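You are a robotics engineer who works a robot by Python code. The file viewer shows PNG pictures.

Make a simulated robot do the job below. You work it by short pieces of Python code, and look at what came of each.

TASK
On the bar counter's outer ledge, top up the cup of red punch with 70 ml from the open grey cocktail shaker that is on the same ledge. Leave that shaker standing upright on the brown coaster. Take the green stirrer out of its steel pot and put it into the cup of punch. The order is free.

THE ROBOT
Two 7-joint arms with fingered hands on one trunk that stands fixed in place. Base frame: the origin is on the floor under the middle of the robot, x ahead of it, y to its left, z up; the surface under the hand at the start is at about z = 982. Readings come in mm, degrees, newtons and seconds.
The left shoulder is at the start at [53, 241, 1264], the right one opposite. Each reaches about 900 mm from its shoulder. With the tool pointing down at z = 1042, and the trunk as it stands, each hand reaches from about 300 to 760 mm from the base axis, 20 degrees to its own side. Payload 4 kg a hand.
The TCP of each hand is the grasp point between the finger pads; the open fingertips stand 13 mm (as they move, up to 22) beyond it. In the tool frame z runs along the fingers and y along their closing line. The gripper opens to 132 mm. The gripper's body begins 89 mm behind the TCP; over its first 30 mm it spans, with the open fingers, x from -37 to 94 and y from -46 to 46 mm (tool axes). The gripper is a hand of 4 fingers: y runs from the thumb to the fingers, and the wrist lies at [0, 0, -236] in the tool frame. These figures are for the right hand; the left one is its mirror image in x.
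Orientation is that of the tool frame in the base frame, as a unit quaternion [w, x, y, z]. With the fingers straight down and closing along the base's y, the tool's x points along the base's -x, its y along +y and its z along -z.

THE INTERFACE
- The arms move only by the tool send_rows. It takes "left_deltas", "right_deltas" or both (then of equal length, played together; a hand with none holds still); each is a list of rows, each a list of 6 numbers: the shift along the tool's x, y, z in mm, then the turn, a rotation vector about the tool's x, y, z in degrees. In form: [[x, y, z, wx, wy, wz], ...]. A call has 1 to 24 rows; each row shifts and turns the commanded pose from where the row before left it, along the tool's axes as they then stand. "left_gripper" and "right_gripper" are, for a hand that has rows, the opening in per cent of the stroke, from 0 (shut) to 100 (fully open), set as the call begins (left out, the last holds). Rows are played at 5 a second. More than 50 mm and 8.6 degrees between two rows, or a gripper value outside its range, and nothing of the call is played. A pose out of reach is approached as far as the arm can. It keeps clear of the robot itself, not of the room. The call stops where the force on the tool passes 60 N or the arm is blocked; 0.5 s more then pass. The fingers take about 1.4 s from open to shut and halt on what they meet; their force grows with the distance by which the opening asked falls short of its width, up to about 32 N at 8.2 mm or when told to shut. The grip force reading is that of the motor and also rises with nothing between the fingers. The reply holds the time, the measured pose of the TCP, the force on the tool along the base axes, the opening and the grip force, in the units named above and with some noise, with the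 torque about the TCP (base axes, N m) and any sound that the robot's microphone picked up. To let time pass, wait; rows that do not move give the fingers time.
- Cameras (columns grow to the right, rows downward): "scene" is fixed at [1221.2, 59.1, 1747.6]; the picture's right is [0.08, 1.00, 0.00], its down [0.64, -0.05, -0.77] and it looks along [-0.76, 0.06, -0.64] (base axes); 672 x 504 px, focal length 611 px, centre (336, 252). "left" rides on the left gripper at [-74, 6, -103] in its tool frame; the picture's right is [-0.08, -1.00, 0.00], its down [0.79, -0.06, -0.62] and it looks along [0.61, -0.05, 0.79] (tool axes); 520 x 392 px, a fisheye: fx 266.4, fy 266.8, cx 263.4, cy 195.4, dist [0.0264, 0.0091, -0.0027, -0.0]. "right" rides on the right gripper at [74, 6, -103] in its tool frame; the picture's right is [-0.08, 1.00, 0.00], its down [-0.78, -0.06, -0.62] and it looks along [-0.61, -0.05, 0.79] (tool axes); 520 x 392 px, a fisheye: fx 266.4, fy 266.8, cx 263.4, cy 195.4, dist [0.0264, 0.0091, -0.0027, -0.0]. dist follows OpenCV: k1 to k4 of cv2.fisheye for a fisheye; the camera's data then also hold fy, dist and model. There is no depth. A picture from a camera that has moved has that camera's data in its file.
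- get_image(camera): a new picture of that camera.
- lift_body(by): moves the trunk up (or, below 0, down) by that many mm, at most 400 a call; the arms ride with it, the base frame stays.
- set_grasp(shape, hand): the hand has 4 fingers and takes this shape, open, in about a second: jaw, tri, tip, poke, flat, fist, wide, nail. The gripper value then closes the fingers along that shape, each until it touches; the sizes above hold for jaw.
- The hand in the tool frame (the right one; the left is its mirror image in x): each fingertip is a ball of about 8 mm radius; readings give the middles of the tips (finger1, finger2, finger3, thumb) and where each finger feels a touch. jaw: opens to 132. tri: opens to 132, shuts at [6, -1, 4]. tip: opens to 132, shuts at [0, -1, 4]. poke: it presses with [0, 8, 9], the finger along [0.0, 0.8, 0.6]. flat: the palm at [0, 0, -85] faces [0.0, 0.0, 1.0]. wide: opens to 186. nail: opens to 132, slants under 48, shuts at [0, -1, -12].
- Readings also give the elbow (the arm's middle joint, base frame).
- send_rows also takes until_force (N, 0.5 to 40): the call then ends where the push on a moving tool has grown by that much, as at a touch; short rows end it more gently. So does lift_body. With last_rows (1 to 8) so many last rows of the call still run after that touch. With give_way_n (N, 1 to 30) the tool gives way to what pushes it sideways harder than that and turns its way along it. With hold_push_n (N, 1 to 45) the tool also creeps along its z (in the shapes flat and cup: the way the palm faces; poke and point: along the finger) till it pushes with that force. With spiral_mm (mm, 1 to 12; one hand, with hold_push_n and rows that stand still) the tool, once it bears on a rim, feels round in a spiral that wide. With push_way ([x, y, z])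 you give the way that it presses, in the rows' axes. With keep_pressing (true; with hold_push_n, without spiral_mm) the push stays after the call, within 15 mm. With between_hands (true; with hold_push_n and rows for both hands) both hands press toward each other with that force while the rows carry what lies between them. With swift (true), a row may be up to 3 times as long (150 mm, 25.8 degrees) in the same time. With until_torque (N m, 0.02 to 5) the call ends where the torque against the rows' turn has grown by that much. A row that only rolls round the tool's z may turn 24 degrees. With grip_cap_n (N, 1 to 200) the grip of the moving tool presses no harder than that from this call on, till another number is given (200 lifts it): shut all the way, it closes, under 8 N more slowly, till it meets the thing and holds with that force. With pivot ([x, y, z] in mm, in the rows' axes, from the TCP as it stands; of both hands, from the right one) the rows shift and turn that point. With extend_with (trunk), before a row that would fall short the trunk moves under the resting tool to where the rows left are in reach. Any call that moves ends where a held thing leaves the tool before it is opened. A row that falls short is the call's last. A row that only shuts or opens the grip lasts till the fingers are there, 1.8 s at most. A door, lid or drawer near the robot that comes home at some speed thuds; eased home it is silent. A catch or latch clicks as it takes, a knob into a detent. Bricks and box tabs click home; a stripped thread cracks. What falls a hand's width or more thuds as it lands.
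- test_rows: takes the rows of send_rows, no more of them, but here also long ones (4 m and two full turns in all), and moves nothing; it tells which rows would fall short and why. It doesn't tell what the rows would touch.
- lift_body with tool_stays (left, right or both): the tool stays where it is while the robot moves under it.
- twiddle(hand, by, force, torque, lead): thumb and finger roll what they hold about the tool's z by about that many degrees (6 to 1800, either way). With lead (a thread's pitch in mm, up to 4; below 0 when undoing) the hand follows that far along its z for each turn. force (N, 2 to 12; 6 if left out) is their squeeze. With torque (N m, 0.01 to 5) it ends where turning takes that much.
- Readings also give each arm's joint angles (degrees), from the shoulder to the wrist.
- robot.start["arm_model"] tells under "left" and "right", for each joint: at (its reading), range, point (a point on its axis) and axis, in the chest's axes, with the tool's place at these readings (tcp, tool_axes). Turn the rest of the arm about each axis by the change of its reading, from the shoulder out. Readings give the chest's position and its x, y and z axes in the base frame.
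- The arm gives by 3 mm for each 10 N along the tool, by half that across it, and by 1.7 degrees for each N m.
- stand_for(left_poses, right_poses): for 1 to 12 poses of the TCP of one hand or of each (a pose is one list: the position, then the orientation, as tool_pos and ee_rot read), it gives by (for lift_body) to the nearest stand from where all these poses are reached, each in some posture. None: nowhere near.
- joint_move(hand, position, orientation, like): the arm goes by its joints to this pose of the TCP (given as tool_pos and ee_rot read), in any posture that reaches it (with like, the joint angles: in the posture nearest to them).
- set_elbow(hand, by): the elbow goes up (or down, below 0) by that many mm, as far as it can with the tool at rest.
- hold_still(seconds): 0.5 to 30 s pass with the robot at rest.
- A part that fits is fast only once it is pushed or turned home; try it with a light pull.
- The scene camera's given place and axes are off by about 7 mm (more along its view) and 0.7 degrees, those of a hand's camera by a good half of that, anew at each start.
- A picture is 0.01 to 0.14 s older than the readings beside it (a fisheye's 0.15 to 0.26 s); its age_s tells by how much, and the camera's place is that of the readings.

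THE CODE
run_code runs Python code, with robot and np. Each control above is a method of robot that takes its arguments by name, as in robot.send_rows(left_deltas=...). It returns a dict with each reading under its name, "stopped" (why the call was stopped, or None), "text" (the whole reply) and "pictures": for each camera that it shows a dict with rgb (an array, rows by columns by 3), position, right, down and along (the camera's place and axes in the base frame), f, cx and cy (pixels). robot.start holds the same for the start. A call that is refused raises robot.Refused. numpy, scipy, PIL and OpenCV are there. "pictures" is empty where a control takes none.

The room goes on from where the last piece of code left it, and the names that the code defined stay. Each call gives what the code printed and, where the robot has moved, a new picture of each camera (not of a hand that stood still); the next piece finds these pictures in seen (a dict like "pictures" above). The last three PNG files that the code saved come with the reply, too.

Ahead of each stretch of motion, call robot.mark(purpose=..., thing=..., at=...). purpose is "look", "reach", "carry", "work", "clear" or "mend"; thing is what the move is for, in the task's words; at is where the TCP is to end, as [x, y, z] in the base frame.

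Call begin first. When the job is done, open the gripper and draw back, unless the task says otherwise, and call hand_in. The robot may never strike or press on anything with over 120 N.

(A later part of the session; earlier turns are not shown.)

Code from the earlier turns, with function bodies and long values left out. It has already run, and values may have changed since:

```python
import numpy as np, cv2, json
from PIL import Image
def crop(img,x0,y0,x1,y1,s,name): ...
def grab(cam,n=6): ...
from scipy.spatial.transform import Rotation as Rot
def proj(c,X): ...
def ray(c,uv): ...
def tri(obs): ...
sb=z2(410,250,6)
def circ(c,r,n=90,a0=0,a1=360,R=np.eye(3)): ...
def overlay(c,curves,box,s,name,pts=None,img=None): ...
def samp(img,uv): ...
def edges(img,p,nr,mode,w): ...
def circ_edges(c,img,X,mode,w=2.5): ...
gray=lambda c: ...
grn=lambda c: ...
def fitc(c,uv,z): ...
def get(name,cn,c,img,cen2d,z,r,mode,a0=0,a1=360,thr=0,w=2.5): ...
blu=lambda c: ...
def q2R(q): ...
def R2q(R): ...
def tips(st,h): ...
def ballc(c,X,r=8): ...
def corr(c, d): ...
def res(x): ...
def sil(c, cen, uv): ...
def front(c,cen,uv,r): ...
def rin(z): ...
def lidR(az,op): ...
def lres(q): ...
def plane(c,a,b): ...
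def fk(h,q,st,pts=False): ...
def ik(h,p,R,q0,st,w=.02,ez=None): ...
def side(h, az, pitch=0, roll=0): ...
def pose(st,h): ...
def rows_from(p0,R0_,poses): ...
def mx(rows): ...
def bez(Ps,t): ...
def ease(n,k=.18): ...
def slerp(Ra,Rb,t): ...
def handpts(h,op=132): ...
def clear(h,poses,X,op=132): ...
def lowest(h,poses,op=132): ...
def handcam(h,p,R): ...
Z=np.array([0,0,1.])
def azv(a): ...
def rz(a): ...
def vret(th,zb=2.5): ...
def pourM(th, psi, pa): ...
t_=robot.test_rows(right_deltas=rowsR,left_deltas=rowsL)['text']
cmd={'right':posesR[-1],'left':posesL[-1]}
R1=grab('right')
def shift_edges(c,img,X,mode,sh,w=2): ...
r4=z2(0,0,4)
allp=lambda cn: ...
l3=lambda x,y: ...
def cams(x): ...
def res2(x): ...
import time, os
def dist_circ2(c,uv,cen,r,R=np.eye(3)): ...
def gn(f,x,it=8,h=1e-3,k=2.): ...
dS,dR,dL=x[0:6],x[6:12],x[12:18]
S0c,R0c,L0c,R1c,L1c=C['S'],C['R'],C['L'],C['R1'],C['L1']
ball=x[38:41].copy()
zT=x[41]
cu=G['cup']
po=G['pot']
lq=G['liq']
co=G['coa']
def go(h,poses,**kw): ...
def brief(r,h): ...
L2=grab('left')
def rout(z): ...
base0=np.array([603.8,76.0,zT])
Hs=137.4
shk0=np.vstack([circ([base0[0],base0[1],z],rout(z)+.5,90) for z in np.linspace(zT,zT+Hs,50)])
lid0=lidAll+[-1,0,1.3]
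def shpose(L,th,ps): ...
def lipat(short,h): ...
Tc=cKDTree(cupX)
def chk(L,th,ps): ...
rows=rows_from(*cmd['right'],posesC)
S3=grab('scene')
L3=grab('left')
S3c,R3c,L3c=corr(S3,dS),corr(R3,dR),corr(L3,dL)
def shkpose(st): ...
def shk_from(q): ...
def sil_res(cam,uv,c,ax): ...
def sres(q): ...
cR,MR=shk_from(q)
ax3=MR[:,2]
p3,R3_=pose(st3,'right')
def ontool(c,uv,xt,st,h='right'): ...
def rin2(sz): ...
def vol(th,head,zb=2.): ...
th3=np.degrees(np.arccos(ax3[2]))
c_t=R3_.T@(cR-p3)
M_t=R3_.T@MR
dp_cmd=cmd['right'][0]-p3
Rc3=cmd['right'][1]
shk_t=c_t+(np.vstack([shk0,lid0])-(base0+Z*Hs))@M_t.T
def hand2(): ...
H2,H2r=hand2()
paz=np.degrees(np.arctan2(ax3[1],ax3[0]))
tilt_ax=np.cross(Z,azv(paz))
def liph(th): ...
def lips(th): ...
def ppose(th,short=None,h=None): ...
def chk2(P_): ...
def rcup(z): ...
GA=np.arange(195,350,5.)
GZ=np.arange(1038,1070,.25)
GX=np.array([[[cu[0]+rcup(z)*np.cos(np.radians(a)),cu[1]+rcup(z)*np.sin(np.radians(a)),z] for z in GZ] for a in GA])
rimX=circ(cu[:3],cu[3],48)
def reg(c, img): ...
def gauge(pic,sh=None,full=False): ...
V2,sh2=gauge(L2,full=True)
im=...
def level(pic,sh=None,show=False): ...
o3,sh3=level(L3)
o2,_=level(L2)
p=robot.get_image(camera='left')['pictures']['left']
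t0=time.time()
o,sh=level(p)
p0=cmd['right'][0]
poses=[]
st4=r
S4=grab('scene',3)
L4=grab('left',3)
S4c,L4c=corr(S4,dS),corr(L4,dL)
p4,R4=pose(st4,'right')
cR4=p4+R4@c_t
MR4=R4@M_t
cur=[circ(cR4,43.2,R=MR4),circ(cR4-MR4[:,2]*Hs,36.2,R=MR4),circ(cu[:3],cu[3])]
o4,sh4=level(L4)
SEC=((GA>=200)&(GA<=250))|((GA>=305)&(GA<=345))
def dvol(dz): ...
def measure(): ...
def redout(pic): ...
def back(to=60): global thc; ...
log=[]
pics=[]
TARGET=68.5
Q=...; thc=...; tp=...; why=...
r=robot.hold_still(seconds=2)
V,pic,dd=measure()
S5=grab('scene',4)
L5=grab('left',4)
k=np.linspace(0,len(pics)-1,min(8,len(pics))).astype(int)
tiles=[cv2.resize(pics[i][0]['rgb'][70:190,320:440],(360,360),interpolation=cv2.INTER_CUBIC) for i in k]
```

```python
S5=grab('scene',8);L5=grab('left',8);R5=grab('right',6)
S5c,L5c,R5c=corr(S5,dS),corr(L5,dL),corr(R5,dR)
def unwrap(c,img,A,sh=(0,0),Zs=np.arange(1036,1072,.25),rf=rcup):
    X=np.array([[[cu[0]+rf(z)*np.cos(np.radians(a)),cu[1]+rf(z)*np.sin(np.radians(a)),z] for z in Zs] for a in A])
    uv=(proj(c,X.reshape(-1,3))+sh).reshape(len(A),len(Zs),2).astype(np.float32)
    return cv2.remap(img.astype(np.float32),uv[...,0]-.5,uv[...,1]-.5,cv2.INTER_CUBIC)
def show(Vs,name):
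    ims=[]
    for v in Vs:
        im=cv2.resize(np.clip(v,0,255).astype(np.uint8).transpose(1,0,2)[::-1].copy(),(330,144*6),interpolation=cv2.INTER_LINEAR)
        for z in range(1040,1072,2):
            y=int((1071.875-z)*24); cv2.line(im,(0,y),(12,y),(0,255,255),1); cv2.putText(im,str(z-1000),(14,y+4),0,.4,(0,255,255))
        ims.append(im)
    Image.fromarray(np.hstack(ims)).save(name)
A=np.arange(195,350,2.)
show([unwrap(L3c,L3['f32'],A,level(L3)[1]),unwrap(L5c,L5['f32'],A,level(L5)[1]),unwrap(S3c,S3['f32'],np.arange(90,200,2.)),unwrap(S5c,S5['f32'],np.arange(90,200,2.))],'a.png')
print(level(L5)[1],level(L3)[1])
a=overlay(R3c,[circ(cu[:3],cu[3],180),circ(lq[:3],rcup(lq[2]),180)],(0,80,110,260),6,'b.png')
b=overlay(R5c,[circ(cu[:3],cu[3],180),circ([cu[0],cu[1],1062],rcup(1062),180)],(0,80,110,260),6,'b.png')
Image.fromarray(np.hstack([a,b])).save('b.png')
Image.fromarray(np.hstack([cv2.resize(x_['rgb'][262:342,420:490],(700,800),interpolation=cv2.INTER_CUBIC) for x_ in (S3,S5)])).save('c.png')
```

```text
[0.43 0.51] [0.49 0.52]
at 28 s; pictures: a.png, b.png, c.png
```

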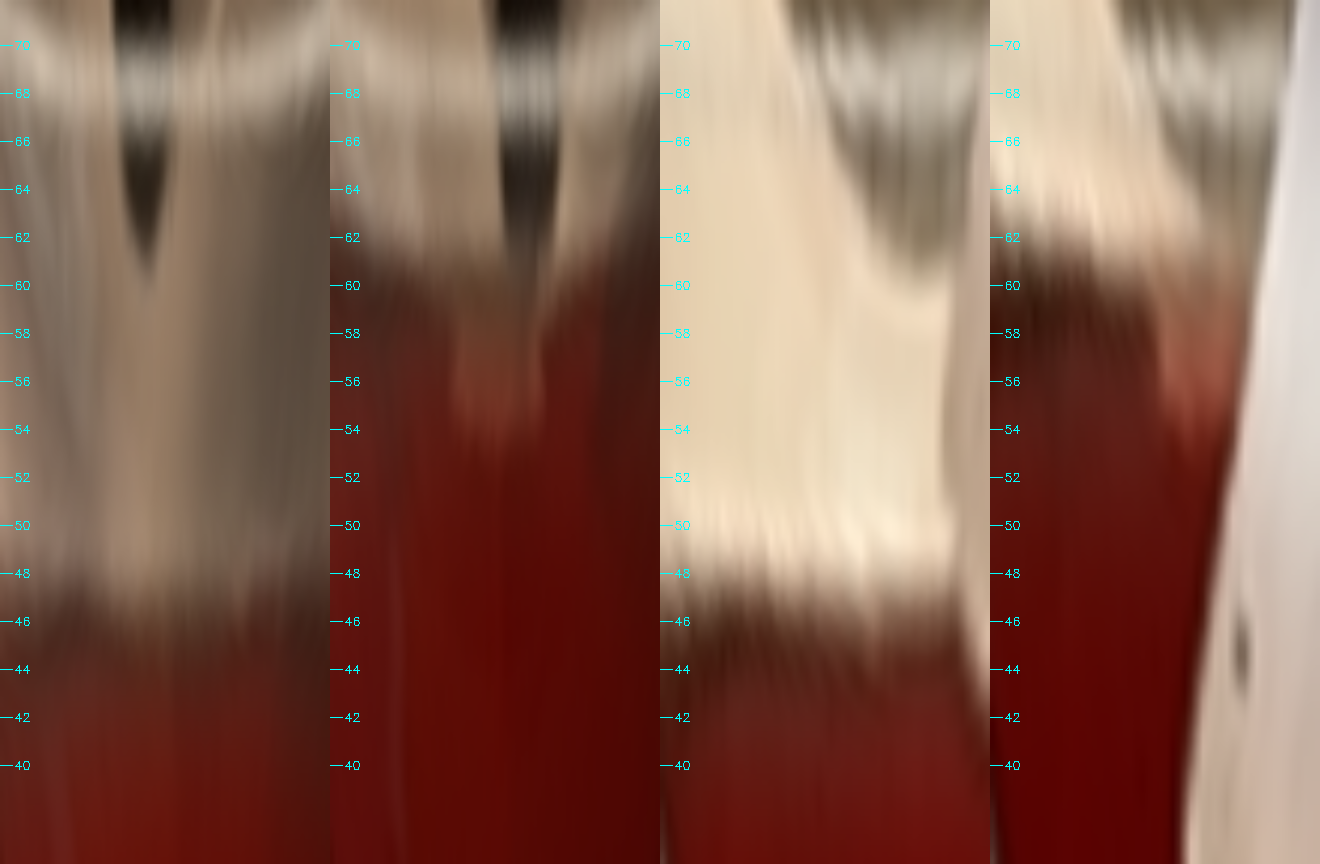

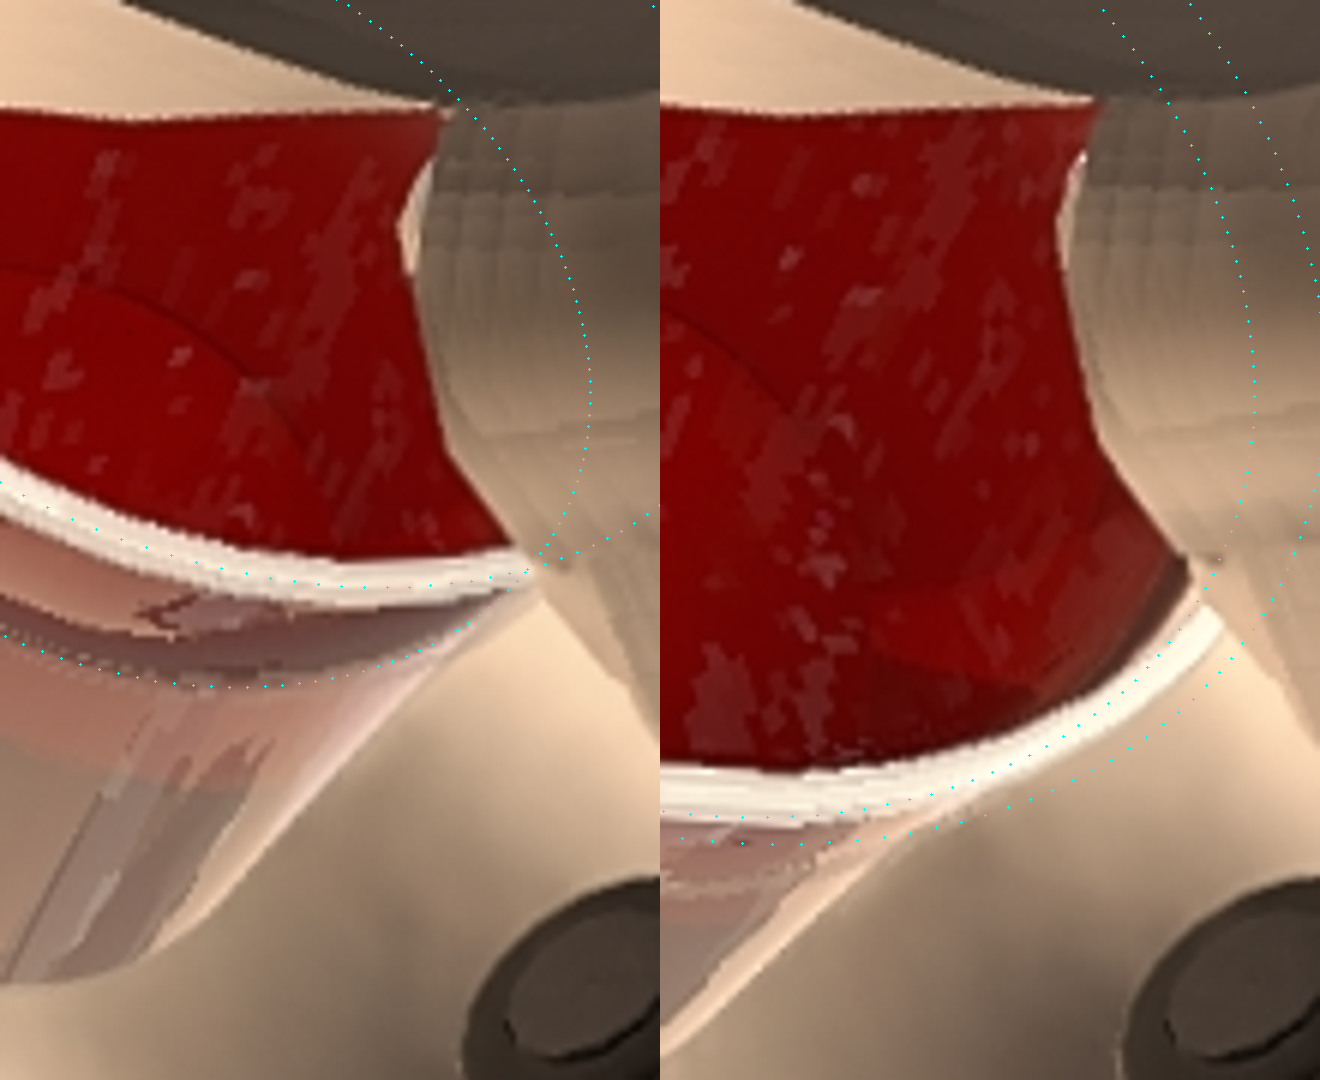

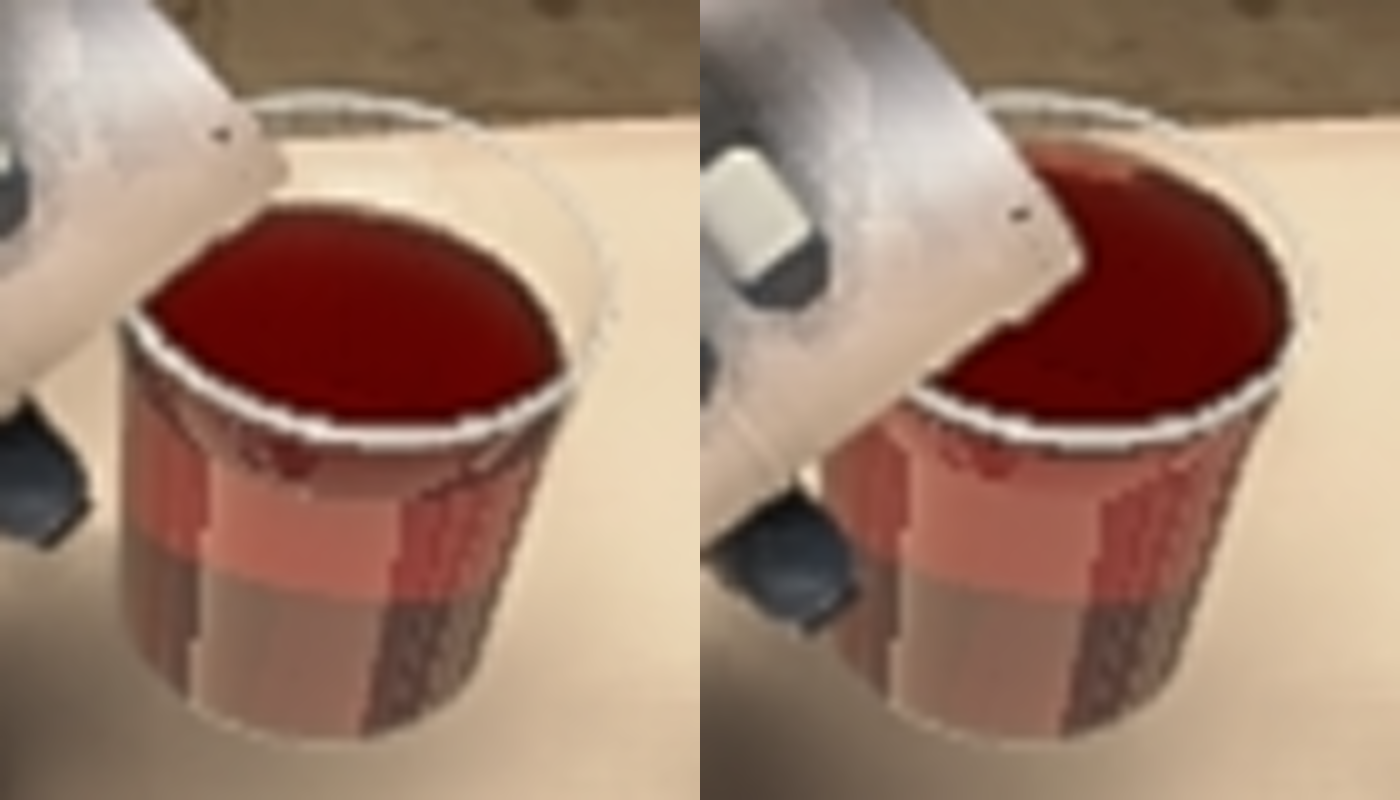

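```python
robot.mark(purpose='work',thing='pour the last 10 ml of the 70 ml into the cup of punch',at=[float(v) for v in ppose(75)[0]])
log2=[];pics=[];why=''; V=measure()[0]; print(V)
try:
    ths=[60+(73.6-60)*u for u in (.08,.24,.44,.63,.78,.89,.96,1)]
    r=go('right',[ppose(t) for t in ths]); thc=73.6; tp=r['t']; V,pic,dd=measure(); log2.append((tp,thc,round(V,1))); Q=0
    for it in range(14):
        if V+Q*.45>=67.6: why='target'; break
        d=.6 if thc<74.1 else (.3 if Q<3 and V+Q*1.0<66.5 else 0)
        if thc+d>76.2: why='max'; break
        n=2 if d>0 else 1
        r=go('right',[ppose(thc+d*(k+1)/n) for k in range(n)]); thc+=d
        Vn,pic,dd=measure(); pics.append(pic)
        if not np.isfinite(Vn): why='gauge lost'; break
        t=r['t']; Q=max(0,(Vn-V)/max(t-tp,.15)); V=Vn; tp=t; log2.append((t,round(thc,2),round(V,1),round(Q,1),round(float(np.nanstd(dd)),2),r['right_opening']))
        if r['stopped']: why='stopped'; break
finally:
    r=back(62)
print(why); [print(l) for l in log2]; brief(r,'right')
r=robot.hold_still(seconds=2); print(r['right_mean force']); st6=r
S6=grab('scene',8);L6=grab('left',8); S6c,L6c=corr(S6,dS),corr(L6,dL)
o,sh=level(L6); print((o-o3).round(1),dvol(np.nanmedian((o-o3-.08)[SEC])))
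A=np.arange(195,350,2.)
show([unwrap(L3c,L3['f32'],A,level(L3)[1]),unwrap(L6c,L6['f32'],A,sh),unwrap(S3c,S3['f32'],np.arange(90,200,2.)),unwrap(S6c,S6['f32'],np.arange(90,200,2.))],'a.png')
crop(L6['rgb'],300,20,480,200,6,'b.png')
```

```text
59.58628019417961
target
(30.0, 73.6, 59.8)
(30.9, 74.2, 63.8, 4.5, 0.61, 50.2)
(31.2, 74.2, 67.0, 10.7, 0.58, 50.2)
t 32.5 stopped None pos [580.3, 239.1, 1098.4] F [-0.2, 0.6, -3.7] M [0.05, -0.12, 0.0] open 50.2 grip 31.8
  err [ 2.3 -0.6 -0.3] [-0.18  0.1  -0.1 ]
[-0.17, -0.21, -3.4]
[18.  17.6 17.  16.7 16.2 16.4 16.1 15.7 15.6 15.8 15.8 15.8 16.  16.6 16.3 16.4 14.5 13.4 14.  14.1 14.2 14.3 15.5 16.4 15.8 16.1 16.5 16.7 16.7 17.  18.3] 68.86890797486237
at 35 s; pictures: scene, a.png, b.png
```

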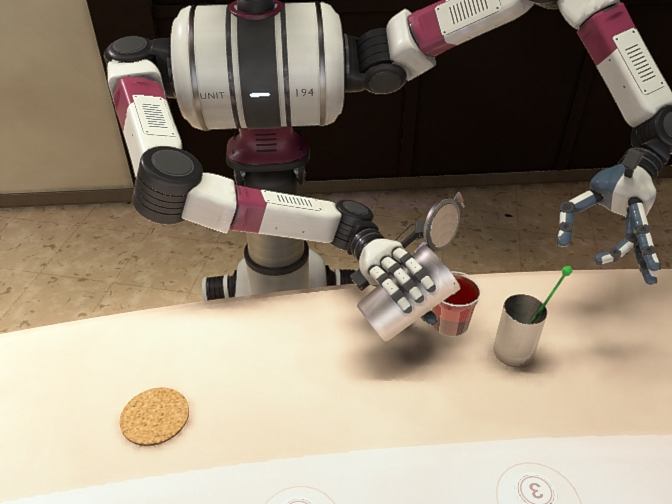

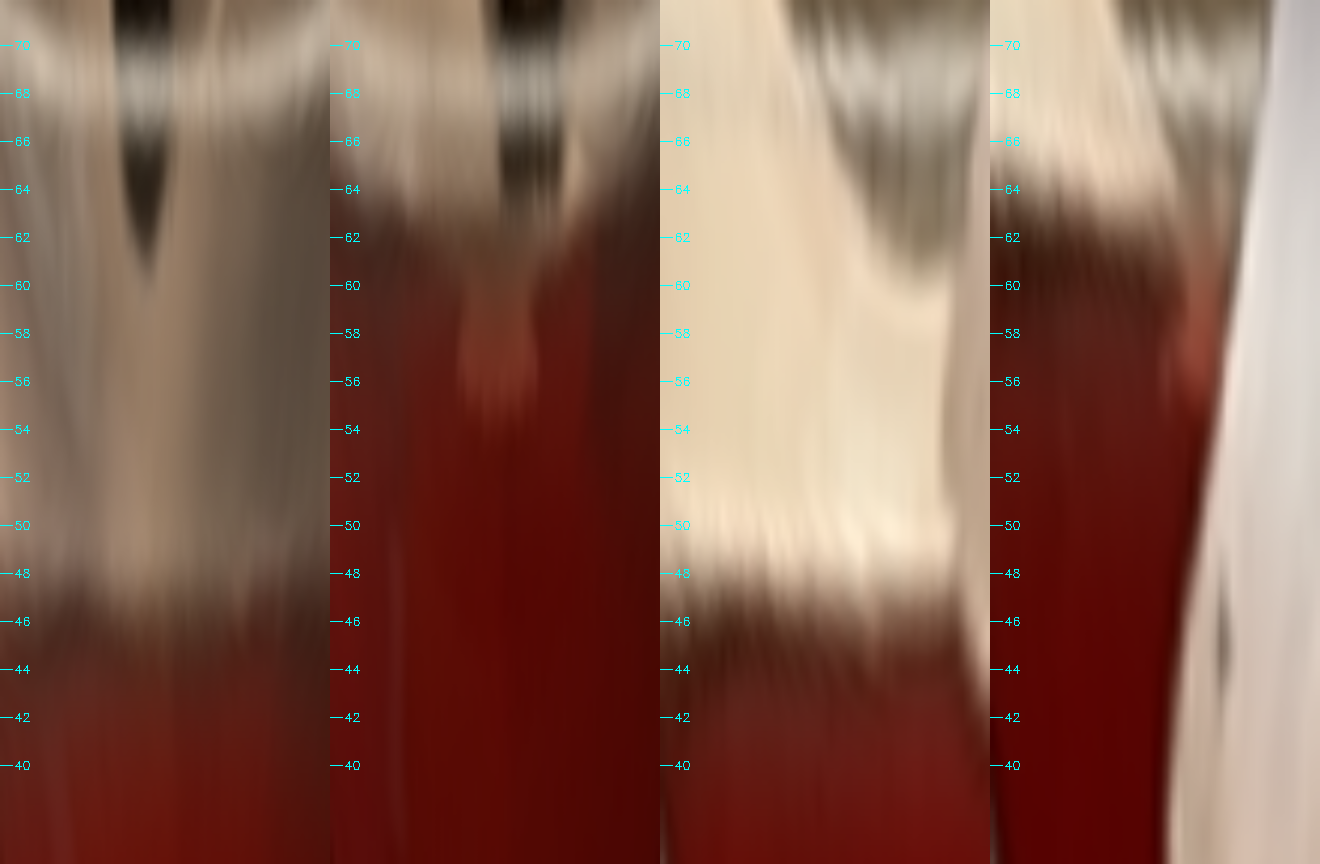

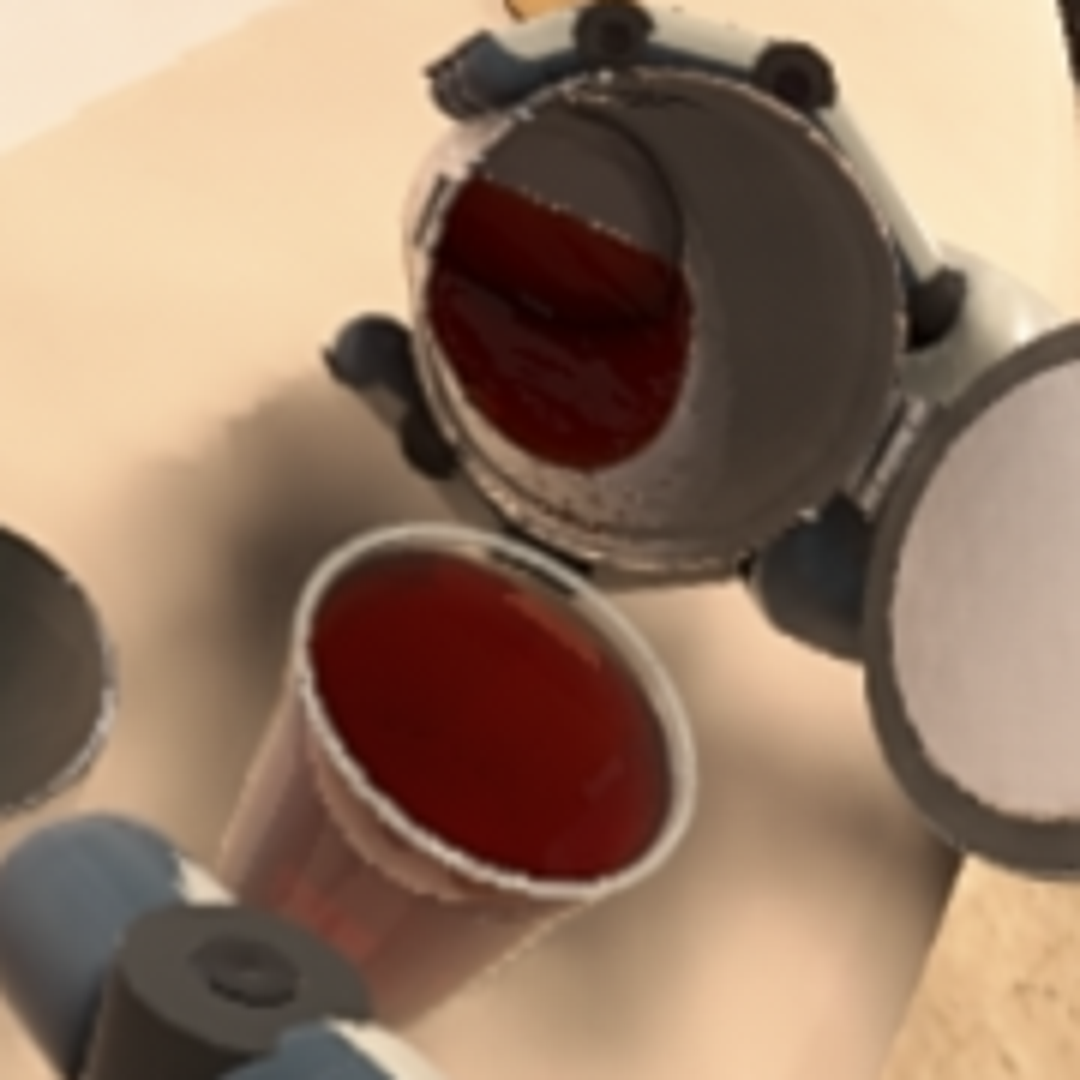

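```python
p6,R6=pose(st6,'right')
Ru=side('right',26,0); a_=Ru@M_t[:,2]; v=np.cross(a_,Z); Ru=Rot.from_rotvec(v/np.linalg.norm(v)*np.arcsin(np.linalg.norm(v))).as_matrix()@Ru
base_t=c_t-M_t[:,2]*Hs; print(base_t,Ru@M_t[:,2])
zC=988.0
dp=np.array([-1.,0,.3])
pDown=np.array([co[0],co[1],zC])-Ru@base_t+dp; pUp=pDown+Z*14
p0,R0_=cmd['right']; posesP=[]
for t in ease(21,.25):
    u=np.clip(t/.72,0,1); u=u*u*(3-2*u)*.6+.4*u
    posesP.append((bez([p0,p0-azv(paz)*110+Z*22,pUp+np.array([-10,70,45.]),pUp],t),slerp(R0_,Ru,u)))
for P_ in posesP: print(P_[0].round(),round(np.degrees(np.arccos((P_[1]@M_t[:,2])[2]))),chk2(P_))
rows=rows_from(*cmd['right'],posesP); print(mx(rows))
t_=robot.test_rows(right_deltas=rows+rows_from(*posesP[-1],[(pDown,Ru),(pDown-Ru[:,2]*130+Z*10,Ru)]))['text']; print(t_)
if t_.startswith('every row') and min(min(chk2(P_)) for P_ in posesP)>9:
    robot.mark(purpose='carry',thing='grey cocktail shaker onto the brown coaster',at=[float(v) for v in pDown])
    r=go('right',posesP); brief(r,'right'); st7=r; print(r['right_fingertips'],r['right_elbow'])
    S7=grab('scene',4); R7=grab('right',2); S7c=corr(S7,dS); R7c=corr(R7,dR)
    p7,R7_=pose(r,'right'); cR7=p7+R7_@c_t; M7=R7_@M_t
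    cur=[circ(cR7,43.2,R=M7),circ(cR7-M7[:,2]*Hs,36.2,R=M7),circ(co[:3],co[3])]; print(cR7-M7[:,2]*Hs,M7[:,2])
    overlay(S7c,cur,(60,270,220,460),6,'a.png'); crop(S7['rgb'],340,230,600,400,4,'b.png')
```

```text
[-75.14   2.36 -36.03] [0. 0. 1.]
[ 579.  237. 1099.] 62 [14.3, 18.7, 50.5, 48.7]
[ 582.  231. 1100.] 61 [18.4, 23.4, 52.0, 49.2]
[ 586.  221. 1102.] 59 [26.1, 31.4, 54.5, 49.8]
[ 592.  206. 1105.] 57 [38.4, 43.8, 58.2, 50.0]
[ 599.  186. 1107.] 52 [57.1, 61.8, 63.0, 49.6]
[ 608.  161. 1110.] 47 [83.8, 84.7, 66.7, 48.7]
[ 617.  134. 1112.] 40 [114.1, 109.4, 70.3, 47.6]
[ 626.  106. 1113.] 33 [146.7, 135.8, 73.7, 46.8]
[ 634.   77. 1114.] 26 [180.8, 163.4, 76.8, 46.5]
[ 643.   49. 1113.] 19 [215.1, 192.0, 79.1, 46.6]
[ 650.   20. 1112.] 13 [247.6, 220.9, 80.7, 46.9]
[ 658.   -8. 1111.] 7 [277.8, 249.7, 81.5, 47.0]
[ 665.  -35. 1108.] 3 [305.4, 277.3, 81.0, 46.3]
code31:12: RuntimeWarning: invalid value encountered in arccos
  for P_ in posesP: print(P_[0].round(),round(np.degrees(np.arccos((P_[1]@M_t[:,2])[2]))),chk2(P_))
Traceback (most recent call last):
  File "code31", line 12, in <module>
    for P_ in posesP: print(P_[0].round(),round(np.degrees(np.arccos((P_[1]@M_t[:,2])[2]))),chk2(P_))
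                                          ~~~~~^^^^^^^^^^^^^^^^^^^^^^^^^^^^^^^^^^^^^^^^^^^^
ValueError: cannot convert float NaN to integer
at 35 s; pictures: none, as the robot has not moved
```

```python
for P_ in posesP[12:]: print(P_[0].round(),chk2(P_))
rows=rows_from(*cmd['right'],posesP); print(mx(rows))
t_=robot.test_rows(right_deltas=rows+rows_from(*posesP[-1],[(pDown,Ru),(pDown-Ru[:,2]*130+Z*10,Ru)]))['text']; print(t_)
if t_.startswith('every row') and min(min(chk2(P_)) for P_ in posesP)>9:
    robot.mark(purpose='carry',thing='grey cocktail shaker onto the brown coaster',at=[float(v) for v in pDown])
    r=go('right',posesP); brief(r,'right'); st7=r; print(r['right_fingertips'],r['right_elbow'])
    S7=grab('scene',4); R7=grab('right',2); S7c=corr(S7,dS); R7c=corr(R7,dR)
    p7,R7_=pose(r,'right'); cR7=p7+R7_@c_t; M7=R7_@M_t
    cur=[circ(cR7,43.2,R=M7),circ(cR7-M7[:,2]*Hs,36.2,R=M7),circ(co[:3],co[3])]; print(cR7-M7[:,2]*Hs,M7[:,2])
    overlay(S7c,cur,(60,270,220,460),6,'a.png'); crop(S7['rgb'],340,230,600,400,4,'b.png')
```

```text
[ 665.  -35. 1108.] [305.4, 277.3, 81.0, 46.3]
[ 671.  -61. 1105.] [330.9, 303.4, 79.0, 44.3]
[ 677.  -85. 1100.] [355.1, 327.4, 74.6, 39.8]
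[ 681. -106. 1095.] [377.0, 349.2, 69.1, 34.4]
[ 685. -123. 1089.] [393.6, 365.9, 63.7, 28.9]
[ 687. -135. 1084.] [405.0, 377.4, 58.9, 24.2]
[ 688. -142. 1081.] [412.2, 384.7, 55.2, 20.5]
[ 689. -146. 1078.] [416.2, 388.7, 52.9, 18.1]
[ 689. -148. 1077.] [418.1, 390.7, 51.6, 16.9]
(np.float64(29.9), np.float64(7.1))
every row is in reach
right fingertips at the last pose, as now bent (base frame): [[591.0, -232.0, 1098.0], [590.0, -230.0, 1075.0], [589.0, -228.0, 1052.0], [560.0, -175.0, 1073.0]]
t 39.7 stopped None pos [690.0, -149.0, 1076.3] F [0.1, 0.5, -2.4] M [0.06, -0.14, 0.01] open 50.2 grip 31.9
  err [ 0.9 -0.9 -0.9] [-0.19  0.02  0.15]
[[22.5, 31.7, 3.8], [0.3, 30.3, 3.6], [-22.5, 28.5, 3.3], [-0.5, -32.6, 0.8]] [275.8, -484.1, 1161.9]
[ 659.18 -169.06 1001.48] [0. 0. 1.]
at 40 s; pictures: scene, right, a.png, b.png
```

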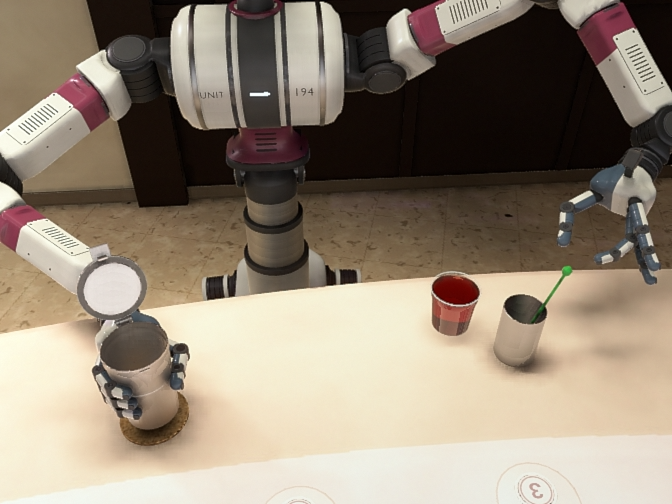

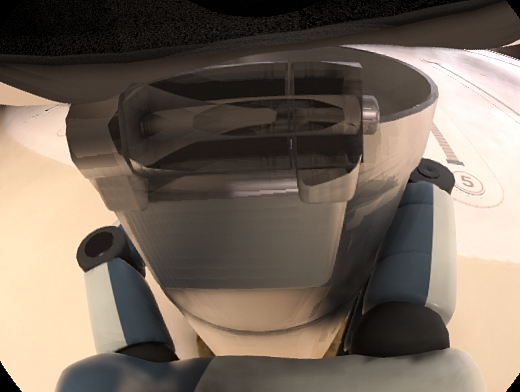

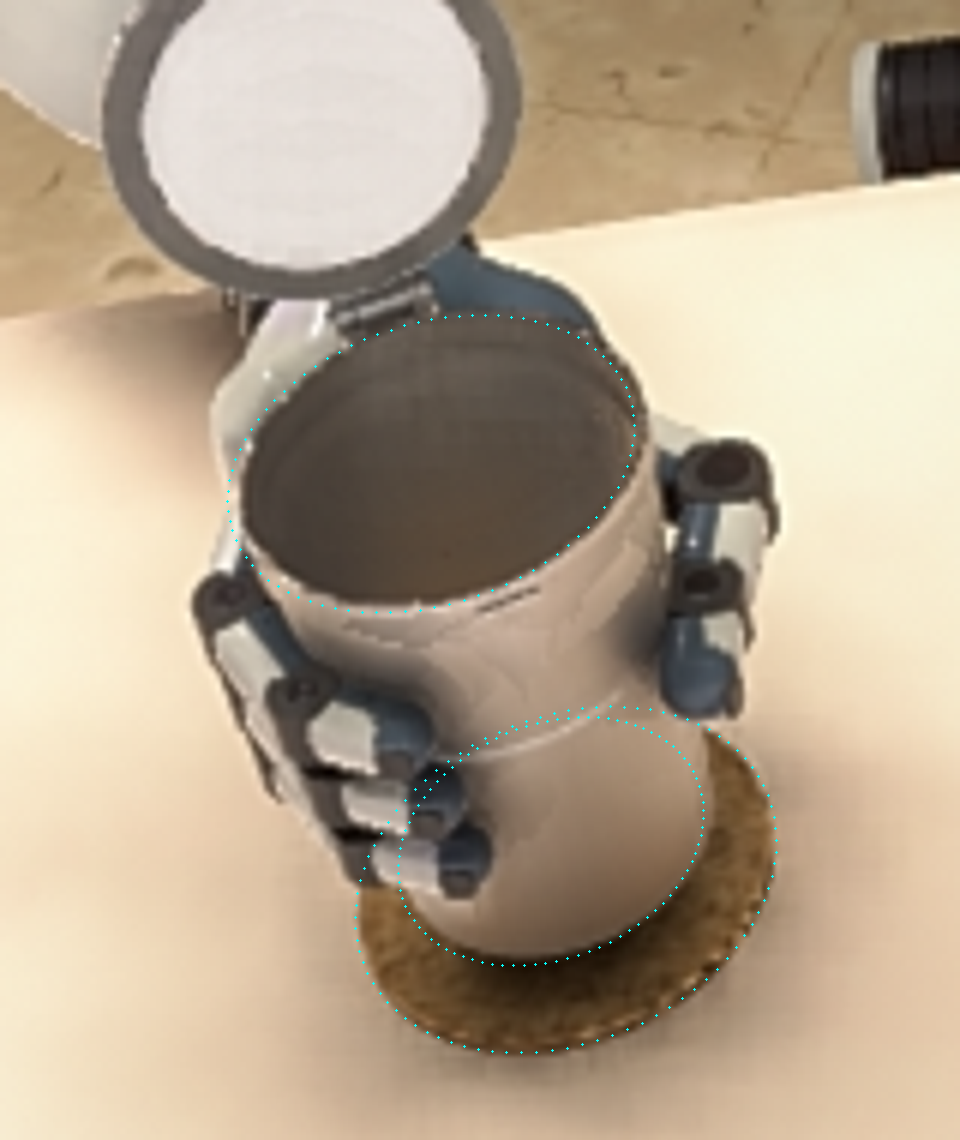

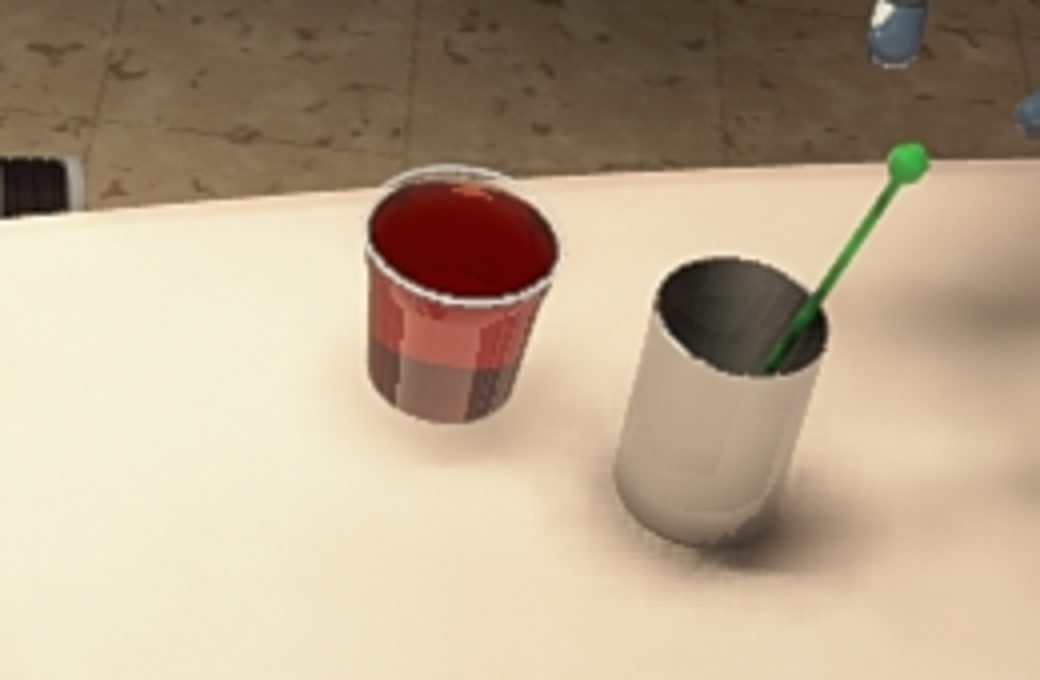

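```python
p0=cmd['right'][0]
r=go('right',[(p0-Z*d,Ru) for d in (4,8,10.5,12.5,14,15.5,17,18.5,20)],until_force=3); print(r['text'])
p8,R8=pose(r,'right'); print(p8+R8@base_t)
```

```text
t: 41.3
left_tool_pos: [536.8, 486.9, 1162.5]
left_ee_rot: [0.47, 0.347, 0.784, -0.211]
left_wrist_force: [-0.5, -0.2, 1.0]
left_moment: [0.0, -0.01, 0.01]
left_opening: 41.0
left_gripper_force: 0.2
left_shape: tip
left_fingertips: [[-23.1, 99.4, -9.3], [0.4, 27.8, 4.5], [22.6, 98.8, -9.1], [0.5, -30.9, 4.0]]
left_joint angles: [154.3, 46.5, -27.7, 84.7, 45.6, -63.9, -32.5]
left_elbow: [178.4, 500.1, 1455.2]
right_tool_pos: [688.0, -148.2, 1066.1]
right_ee_rot: [-0.15, 0.689, 0.17, 0.688]
right_wrist_force: [-1.0, -0.4, -2.8]
right_moment: [0.1, -0.11, 0.01]
right_opening: 50.2
right_gripper_force: 32.1
right_shape: jaw
right_fingertips: [[22.5, 31.7, 3.8], [0.3, 30.3, 3.6], [-22.6, 27.6, 3.9], [-0.5, -32.6, 0.8]]
right_touch: [[24.7, 44.6, -28.3], [-0.1, 41.1, -25.7], [-23.6, 39.4, -22.6], [0.1, -34.5, -19.0]]
right_joint angles: [65.4, 49.3, 90.7, 101.1, -44.8, 31.4, 26.9]
right_elbow: [274.8, -482.1, 1156.4]
right joints allow a turn about the tool's z of: [230.0, -280.0]
trunk travel left (down, up): [-276.0, 75.0]
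chest position: [33.7, 0.3, 1264.5]
chest axes: [[0.9999, 0.0, -0.0128], [0.0, 1.0, 0.0001], [0.0128, -0.0001, 0.9999]]
stopped in row 5 (right hand): the force on the tool changed by as much as was asked; the commanded pose now lies on the row's line, as far along as the tool got
[ 657.08 -168.29  991.33]
at 41 s; pictures: scene, right
```

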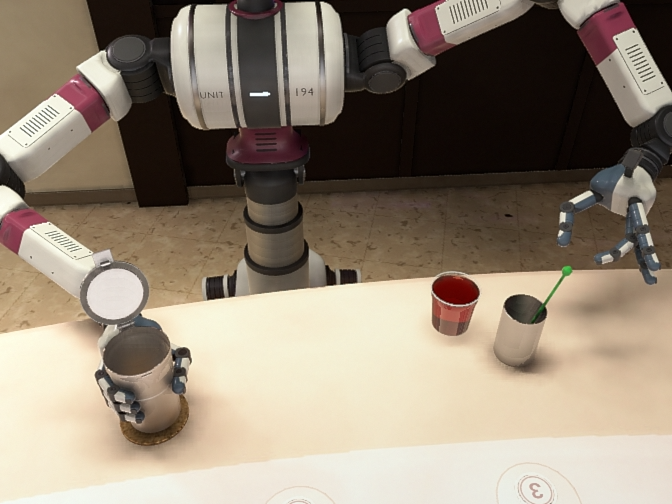

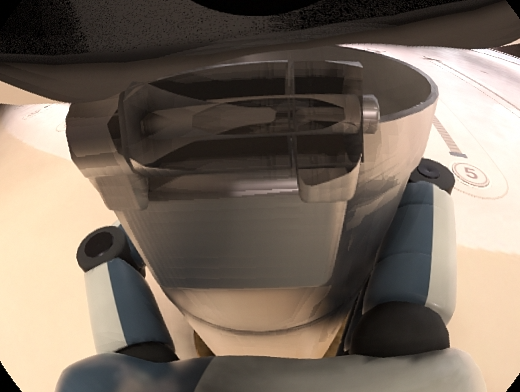

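```python
dz=Ru.T@(-Z)
r=robot.send_rows(right_deltas=[[*map(float,dz*1.1),0,0,0],[0]*6,[0]*6,[0]*6]); print(r['right_tool_pos'],r.get('right_mean force'),r['right_wrist_force'],r['right_moment'],r['stopped'])
```

```text
[688.1, -148.2, 1066.0] [-0.31, -0.51, -1.62] [-0.4, -0.7, -1.7] [0.11, -0.08, 0.05] None
at 42 s; pictures: scene
```

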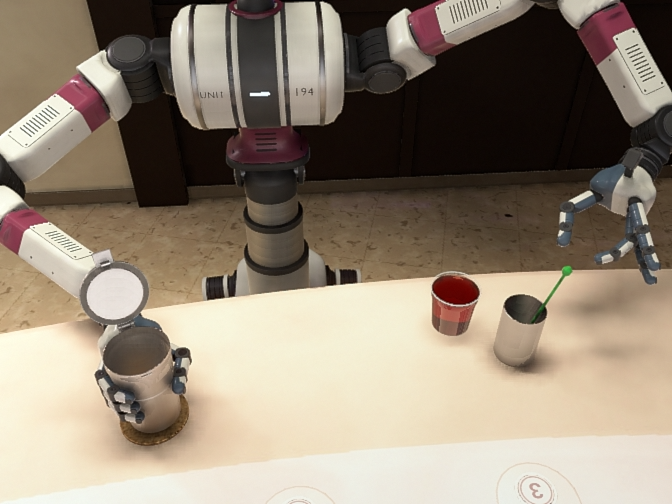

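```python
p8,R8=pose(r,'right'); pBack=p8-Ru[:,2]*165+Z*25
robot.mark(purpose='clear',thing='grey cocktail shaker',at=[float(v) for v in pBack])
r=robot.send_rows(right_deltas=[[0]*6],right_gripper=100); print(r['right_tool_pos'],r['right_wrist_force'],r.get('right_mean force'),r['right_opening'],r.get('right_touch'),r['right_fingertips'],r['stopped']); st9=r
S9=grab('scene',4);R9=grab('right',2);L9=grab('left',4); S9c,R9c,L9c=corr(S9,dS),corr(R9,dR),corr(L9,dL)
uv,g=circ_edges(S9c,gray(S9),circ([657,-167,1127.5],43,60),'up',2.5); uv=uv[g>20]; print(fitc(S9c,uv,1127.5))
crop(S9['rgb'],50,230,230,460,5,'a.png')
# stirrer
def greenpts(pic,box):
    x0,y0,x1,y1=box; im=pic['f32'][y0:y1,x0:x1]; w=np.clip((im[...,1]-np.maximum(im[...,0],im[...,2]))/(im.sum(2)+20)-.01,0,None); return w
def line_fit(pic,box,rows):
    w=greenpts(pic,box); P_=[]
    for y in rows:
        a=w[y-box[1]]; 
        if a.max()>.03: a=np.where(a>a.max()*.3,a,0); P_.append([box[0]+.5+(a*np.arange(len(a))).sum()/a.sum(),y+.5])
    return np.array(P_)
pS=line_fit(S9,(525,260,580,325),range(279,318)); pL=line_fit(L9,(240,85,275,155),range(115,146)); pR=line_fit(R1,(15,45,60,105),range(61,94))
def ballfit(pic,box):
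    w=greenpts(pic,box)>.05; ys,xs=np.nonzero(w); return np.array([box[0]+.5+xs.mean(),box[1]+.5+ys.mean()]),np.sqrt(w.sum()/np.pi)
bL=ballfit(L9,(235,85,270,112)); bS=ballfit(S9,(555,260,580,276)); print(bL,bS)
Ms=[]
for c,P_ in ((S9c,pS),(L9c,pL),(R1c,pR)):
    d=ray(c,P_); n=np.linalg.svd(d)[2][-1]; Ms.append((n,n@c['position']))
N=np.array([m[0] for m in Ms]); sd_=np.linalg.svd(N)[2][-1]; sd_*=np.sign(sd_[2]); print('dir',sd_,np.linalg.svd(N)[1])
bb=tri([(S9c,sb(942,124)),(L9c,bL[0]),(R1c,r4(94,213))]); print(bb,ball,[m[0]@ball-m[1] for m in Ms])
print('ball r',bL[1]/266.6*np.linalg.norm(ball-L9c['position']),'foot',ball+sd_*(987-ball[2])/sd_[2],'len',(ball[2]-987)/sd_[2])
overlay(L9c,[ball-np.outer(np.linspace(0,175,60),sd_),circ(po[:3],po[3])],(170,70,350,210),6,'b.png')
```

```text
[689.3, -148.3, 1066.6] [-0.3, -0.8, 0.0] [-0.04, -0.23, 0.15] 130.3 None [[23.2, 74.2, 4.7], [0.6, 74.7, 5.7], [-22.5, 74.1, 5.0], [0.4, -73.7, 3.7]] None
(array([ 655.61, -166.03,   43.35]), np.float64(0.8187052664117535))
(array([251.65, 101.27]), np.float64(10.524820207108489)) (array([566.98, 270.66]), np.float64(5.322553886092406))
dir [-0.02  0.3   0.95] [1.46 0.94 0.01]
(array([ 577.16,  448.28, 1154.92]), [array([ 0.1, -0.5]), array([ 0. , -0.5]), array([0.3, 0.4])]) [ 577.55  448.35 1154.8 ] [np.float64(0.1943883811962337), np.float64(-0.6343694117113046), np.float64(-1.1800423278808694)]
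ball r 6.676566020318191 foot [581.9  394.88 987.  ] len 176.16964550642106
at 44 s; pictures: scene, right, a.png, b.png
```

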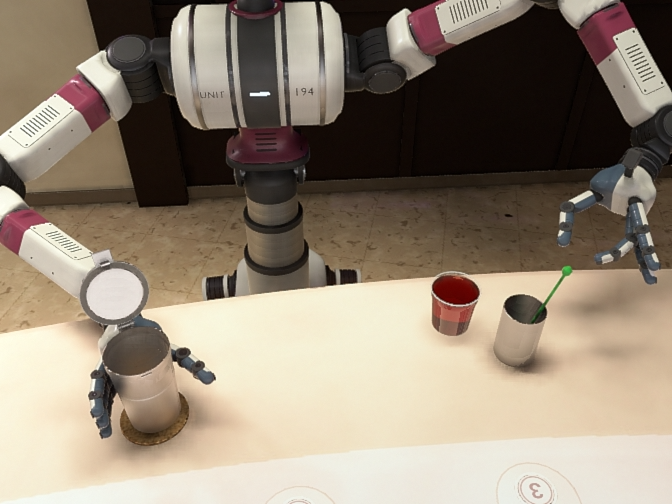

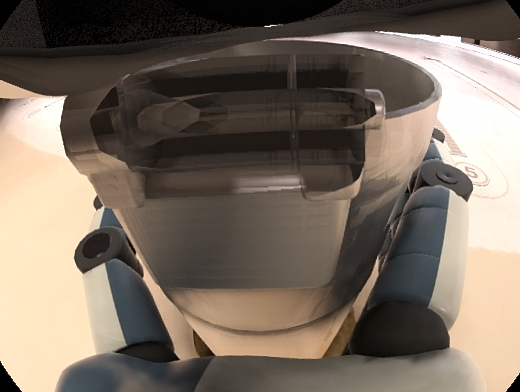

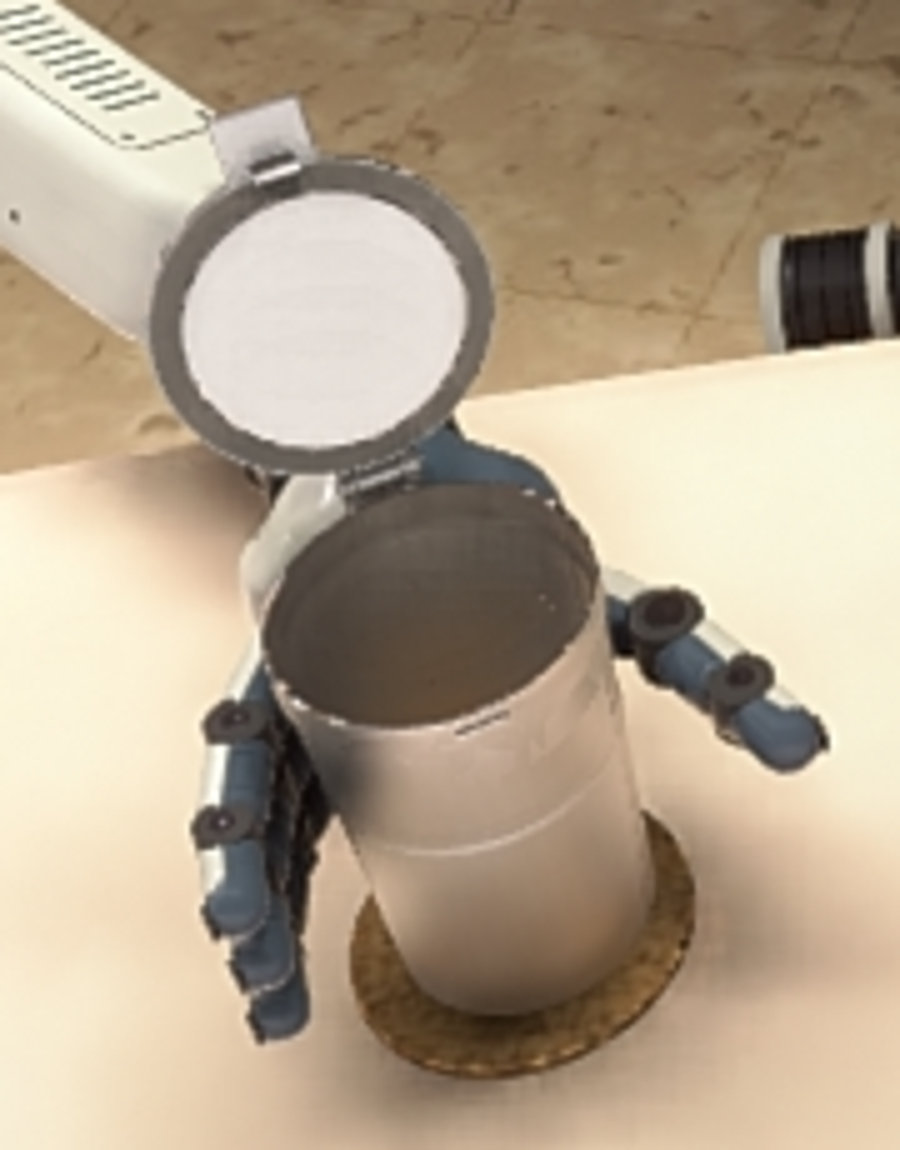

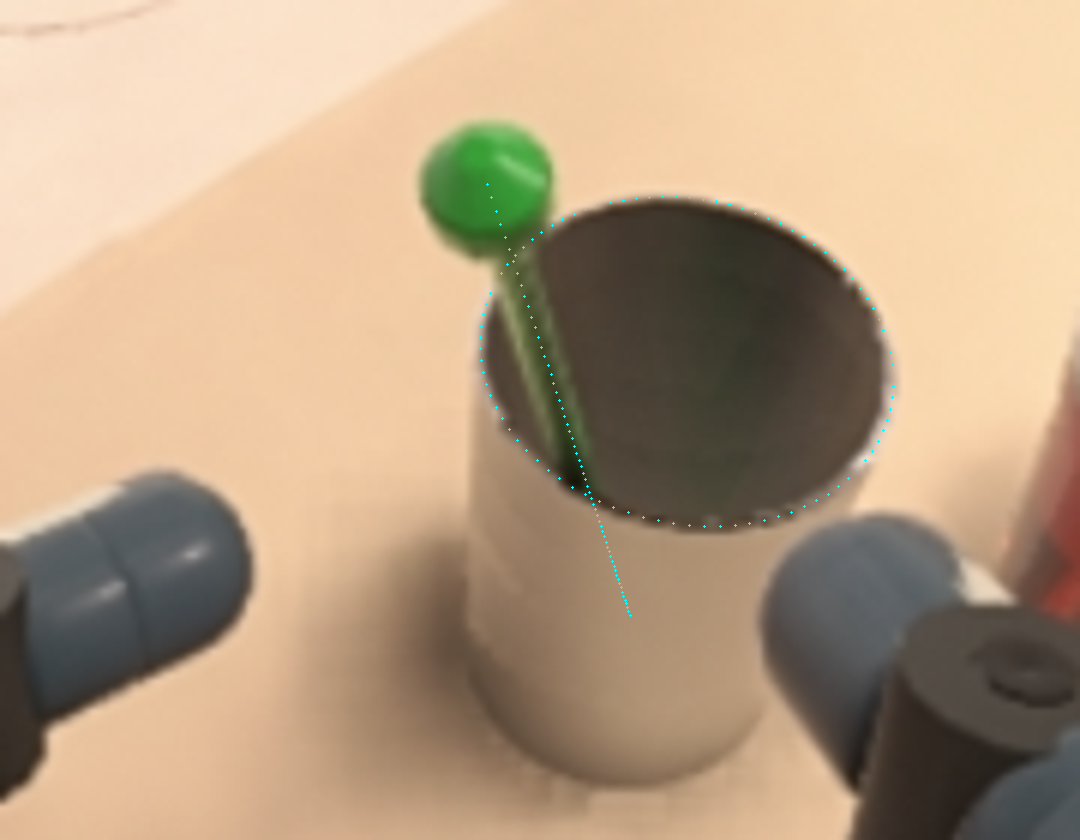

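```python
p9,R9_=pose(st9,'right'); cmd['right']=(p9,Ru)
posesB=[(bez([p9,p9-Ru[:,2]*110,pBack],t),Ru) for t in ease(9,.35)]
t_=robot.test_rows(right_deltas=rows_from(*cmd['right'],posesB))['text']; print(t_[:60]); assert t_.startswith('every')
r=go('right',posesB); brief(r,'right')
ballm=(ball+bb[0])/2; gp=ballm-sd_*24
Rs_=side('left',-44,27); zt=Rs_[:,2]; y=np.cross(zt,-sd_); y/=np.linalg.norm(y); Rs_=np.c_[np.cross(y,zt),y,zt]; print(Rs_,Rs_.T@sd_)
pl_,Rl_=pose(r,'left'); dpl=cmd['left'][0]-pl_; print('left offset',dpl)
pS_=gp-Rs_@np.array([0,-1,4.2])
p0,R0_=cmd['left']; pc=pS_+dpl*.5
posesS=[(bez([p0,pc-zt*30,pc],t),slerp(R0_,Rs_,min(1,t*1.3))) for t in ease(8,.35)]
print([ (R.T@(gp-p)).round() for p,R in posesS])
t_=robot.test_rows(left_deltas=rows_from(*cmd['left'],posesS))['text']; print(t_[:300]); assert t_.startswith('every')
robot.mark(purpose='reach',thing='green stirrer',at=[float(v) for v in pS_])
r=go('left',posesS,left_gripper=20); brief(r,'left'); print(r['left_fingertips'],r['left_joint angles']); st10=r
S10=grab('scene',4);L10=grab('left',4); S10c,L10c=corr(S10,dS),corr(L10,dL)
p10,R10=pose(r,'left'); print('grasp point in tool',R10.T@(gp-p10))
tl=tips(r,'left')
overlay(L10c,[ballm-np.outer(np.linspace(0,100,60),sd_),ballc(L10c,ballm,6.7)]+[ballc(L10c,X) for X in tl],(170,70,370,250),6,'a.png')
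overlay(S10c,[ballm-np.outer(np.linspace(0,100,30),sd_)]+[ballc(S10c,X) for X in tl],(510,230,630,330),9,'b.png')
```

```text
every row is in reach
right fingertips at the last pose, as 
t 45.9 stopped None pos [540.8, -219.6, 1091.8] F [-0.9, -0.7, -0.1] M [-0.01, 0.02, 0.01] open 131.2 grip 0.1
  err [1.  0.9 0.1] [-0.23  0.18 -0.01]
[[-0.5   0.59  0.64]
 [ 0.12  0.78 -0.62]
 [-0.86 -0.23 -0.45]] [-0.77  0.   -0.64]
left offset [-0.65  2.48 -0.05]
[array([-3., -1., 68.]), array([-2., -2., 61.]), array([-1., -2., 49.]), array([-1., -2., 37.]), array([-0., -2., 24.]), array([-0., -2., 13.]), array([-0., -2.,  7.]), array([-0., -2.,  5.])]
every row is in reach
left fingertips at the last pose, as now bent (base frame): [[639.0, 524.0, 1135.0], [596.0, 463.0, 1125.0], [617.0, 529.0, 1095.0], [560.0, 417.0, 1140.0]]
t 47.6 stopped None pos [576.3, 444.4, 1132.9] F [-0.4, -0.2, 0.0] M [0.03, -0.01, 0.01] open 25.5 grip 0.0
  err [ 0.8 -1.2 -0.8] [-0.01  0.36  0.1 ]
[[-22.7, 101.9, -11.7], [0.1, 20.8, 4.7], [23.6, 102.1, -12.4], [0.2, -22.9, 4.4]] [148.2, 44.4, -20.6, 90.2, 55.2, -53.7, -22.7]
grasp point in tool [-0.45 -1.45  3.55]
at 48 s; pictures: scene, right, left, a.png, b.png
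```

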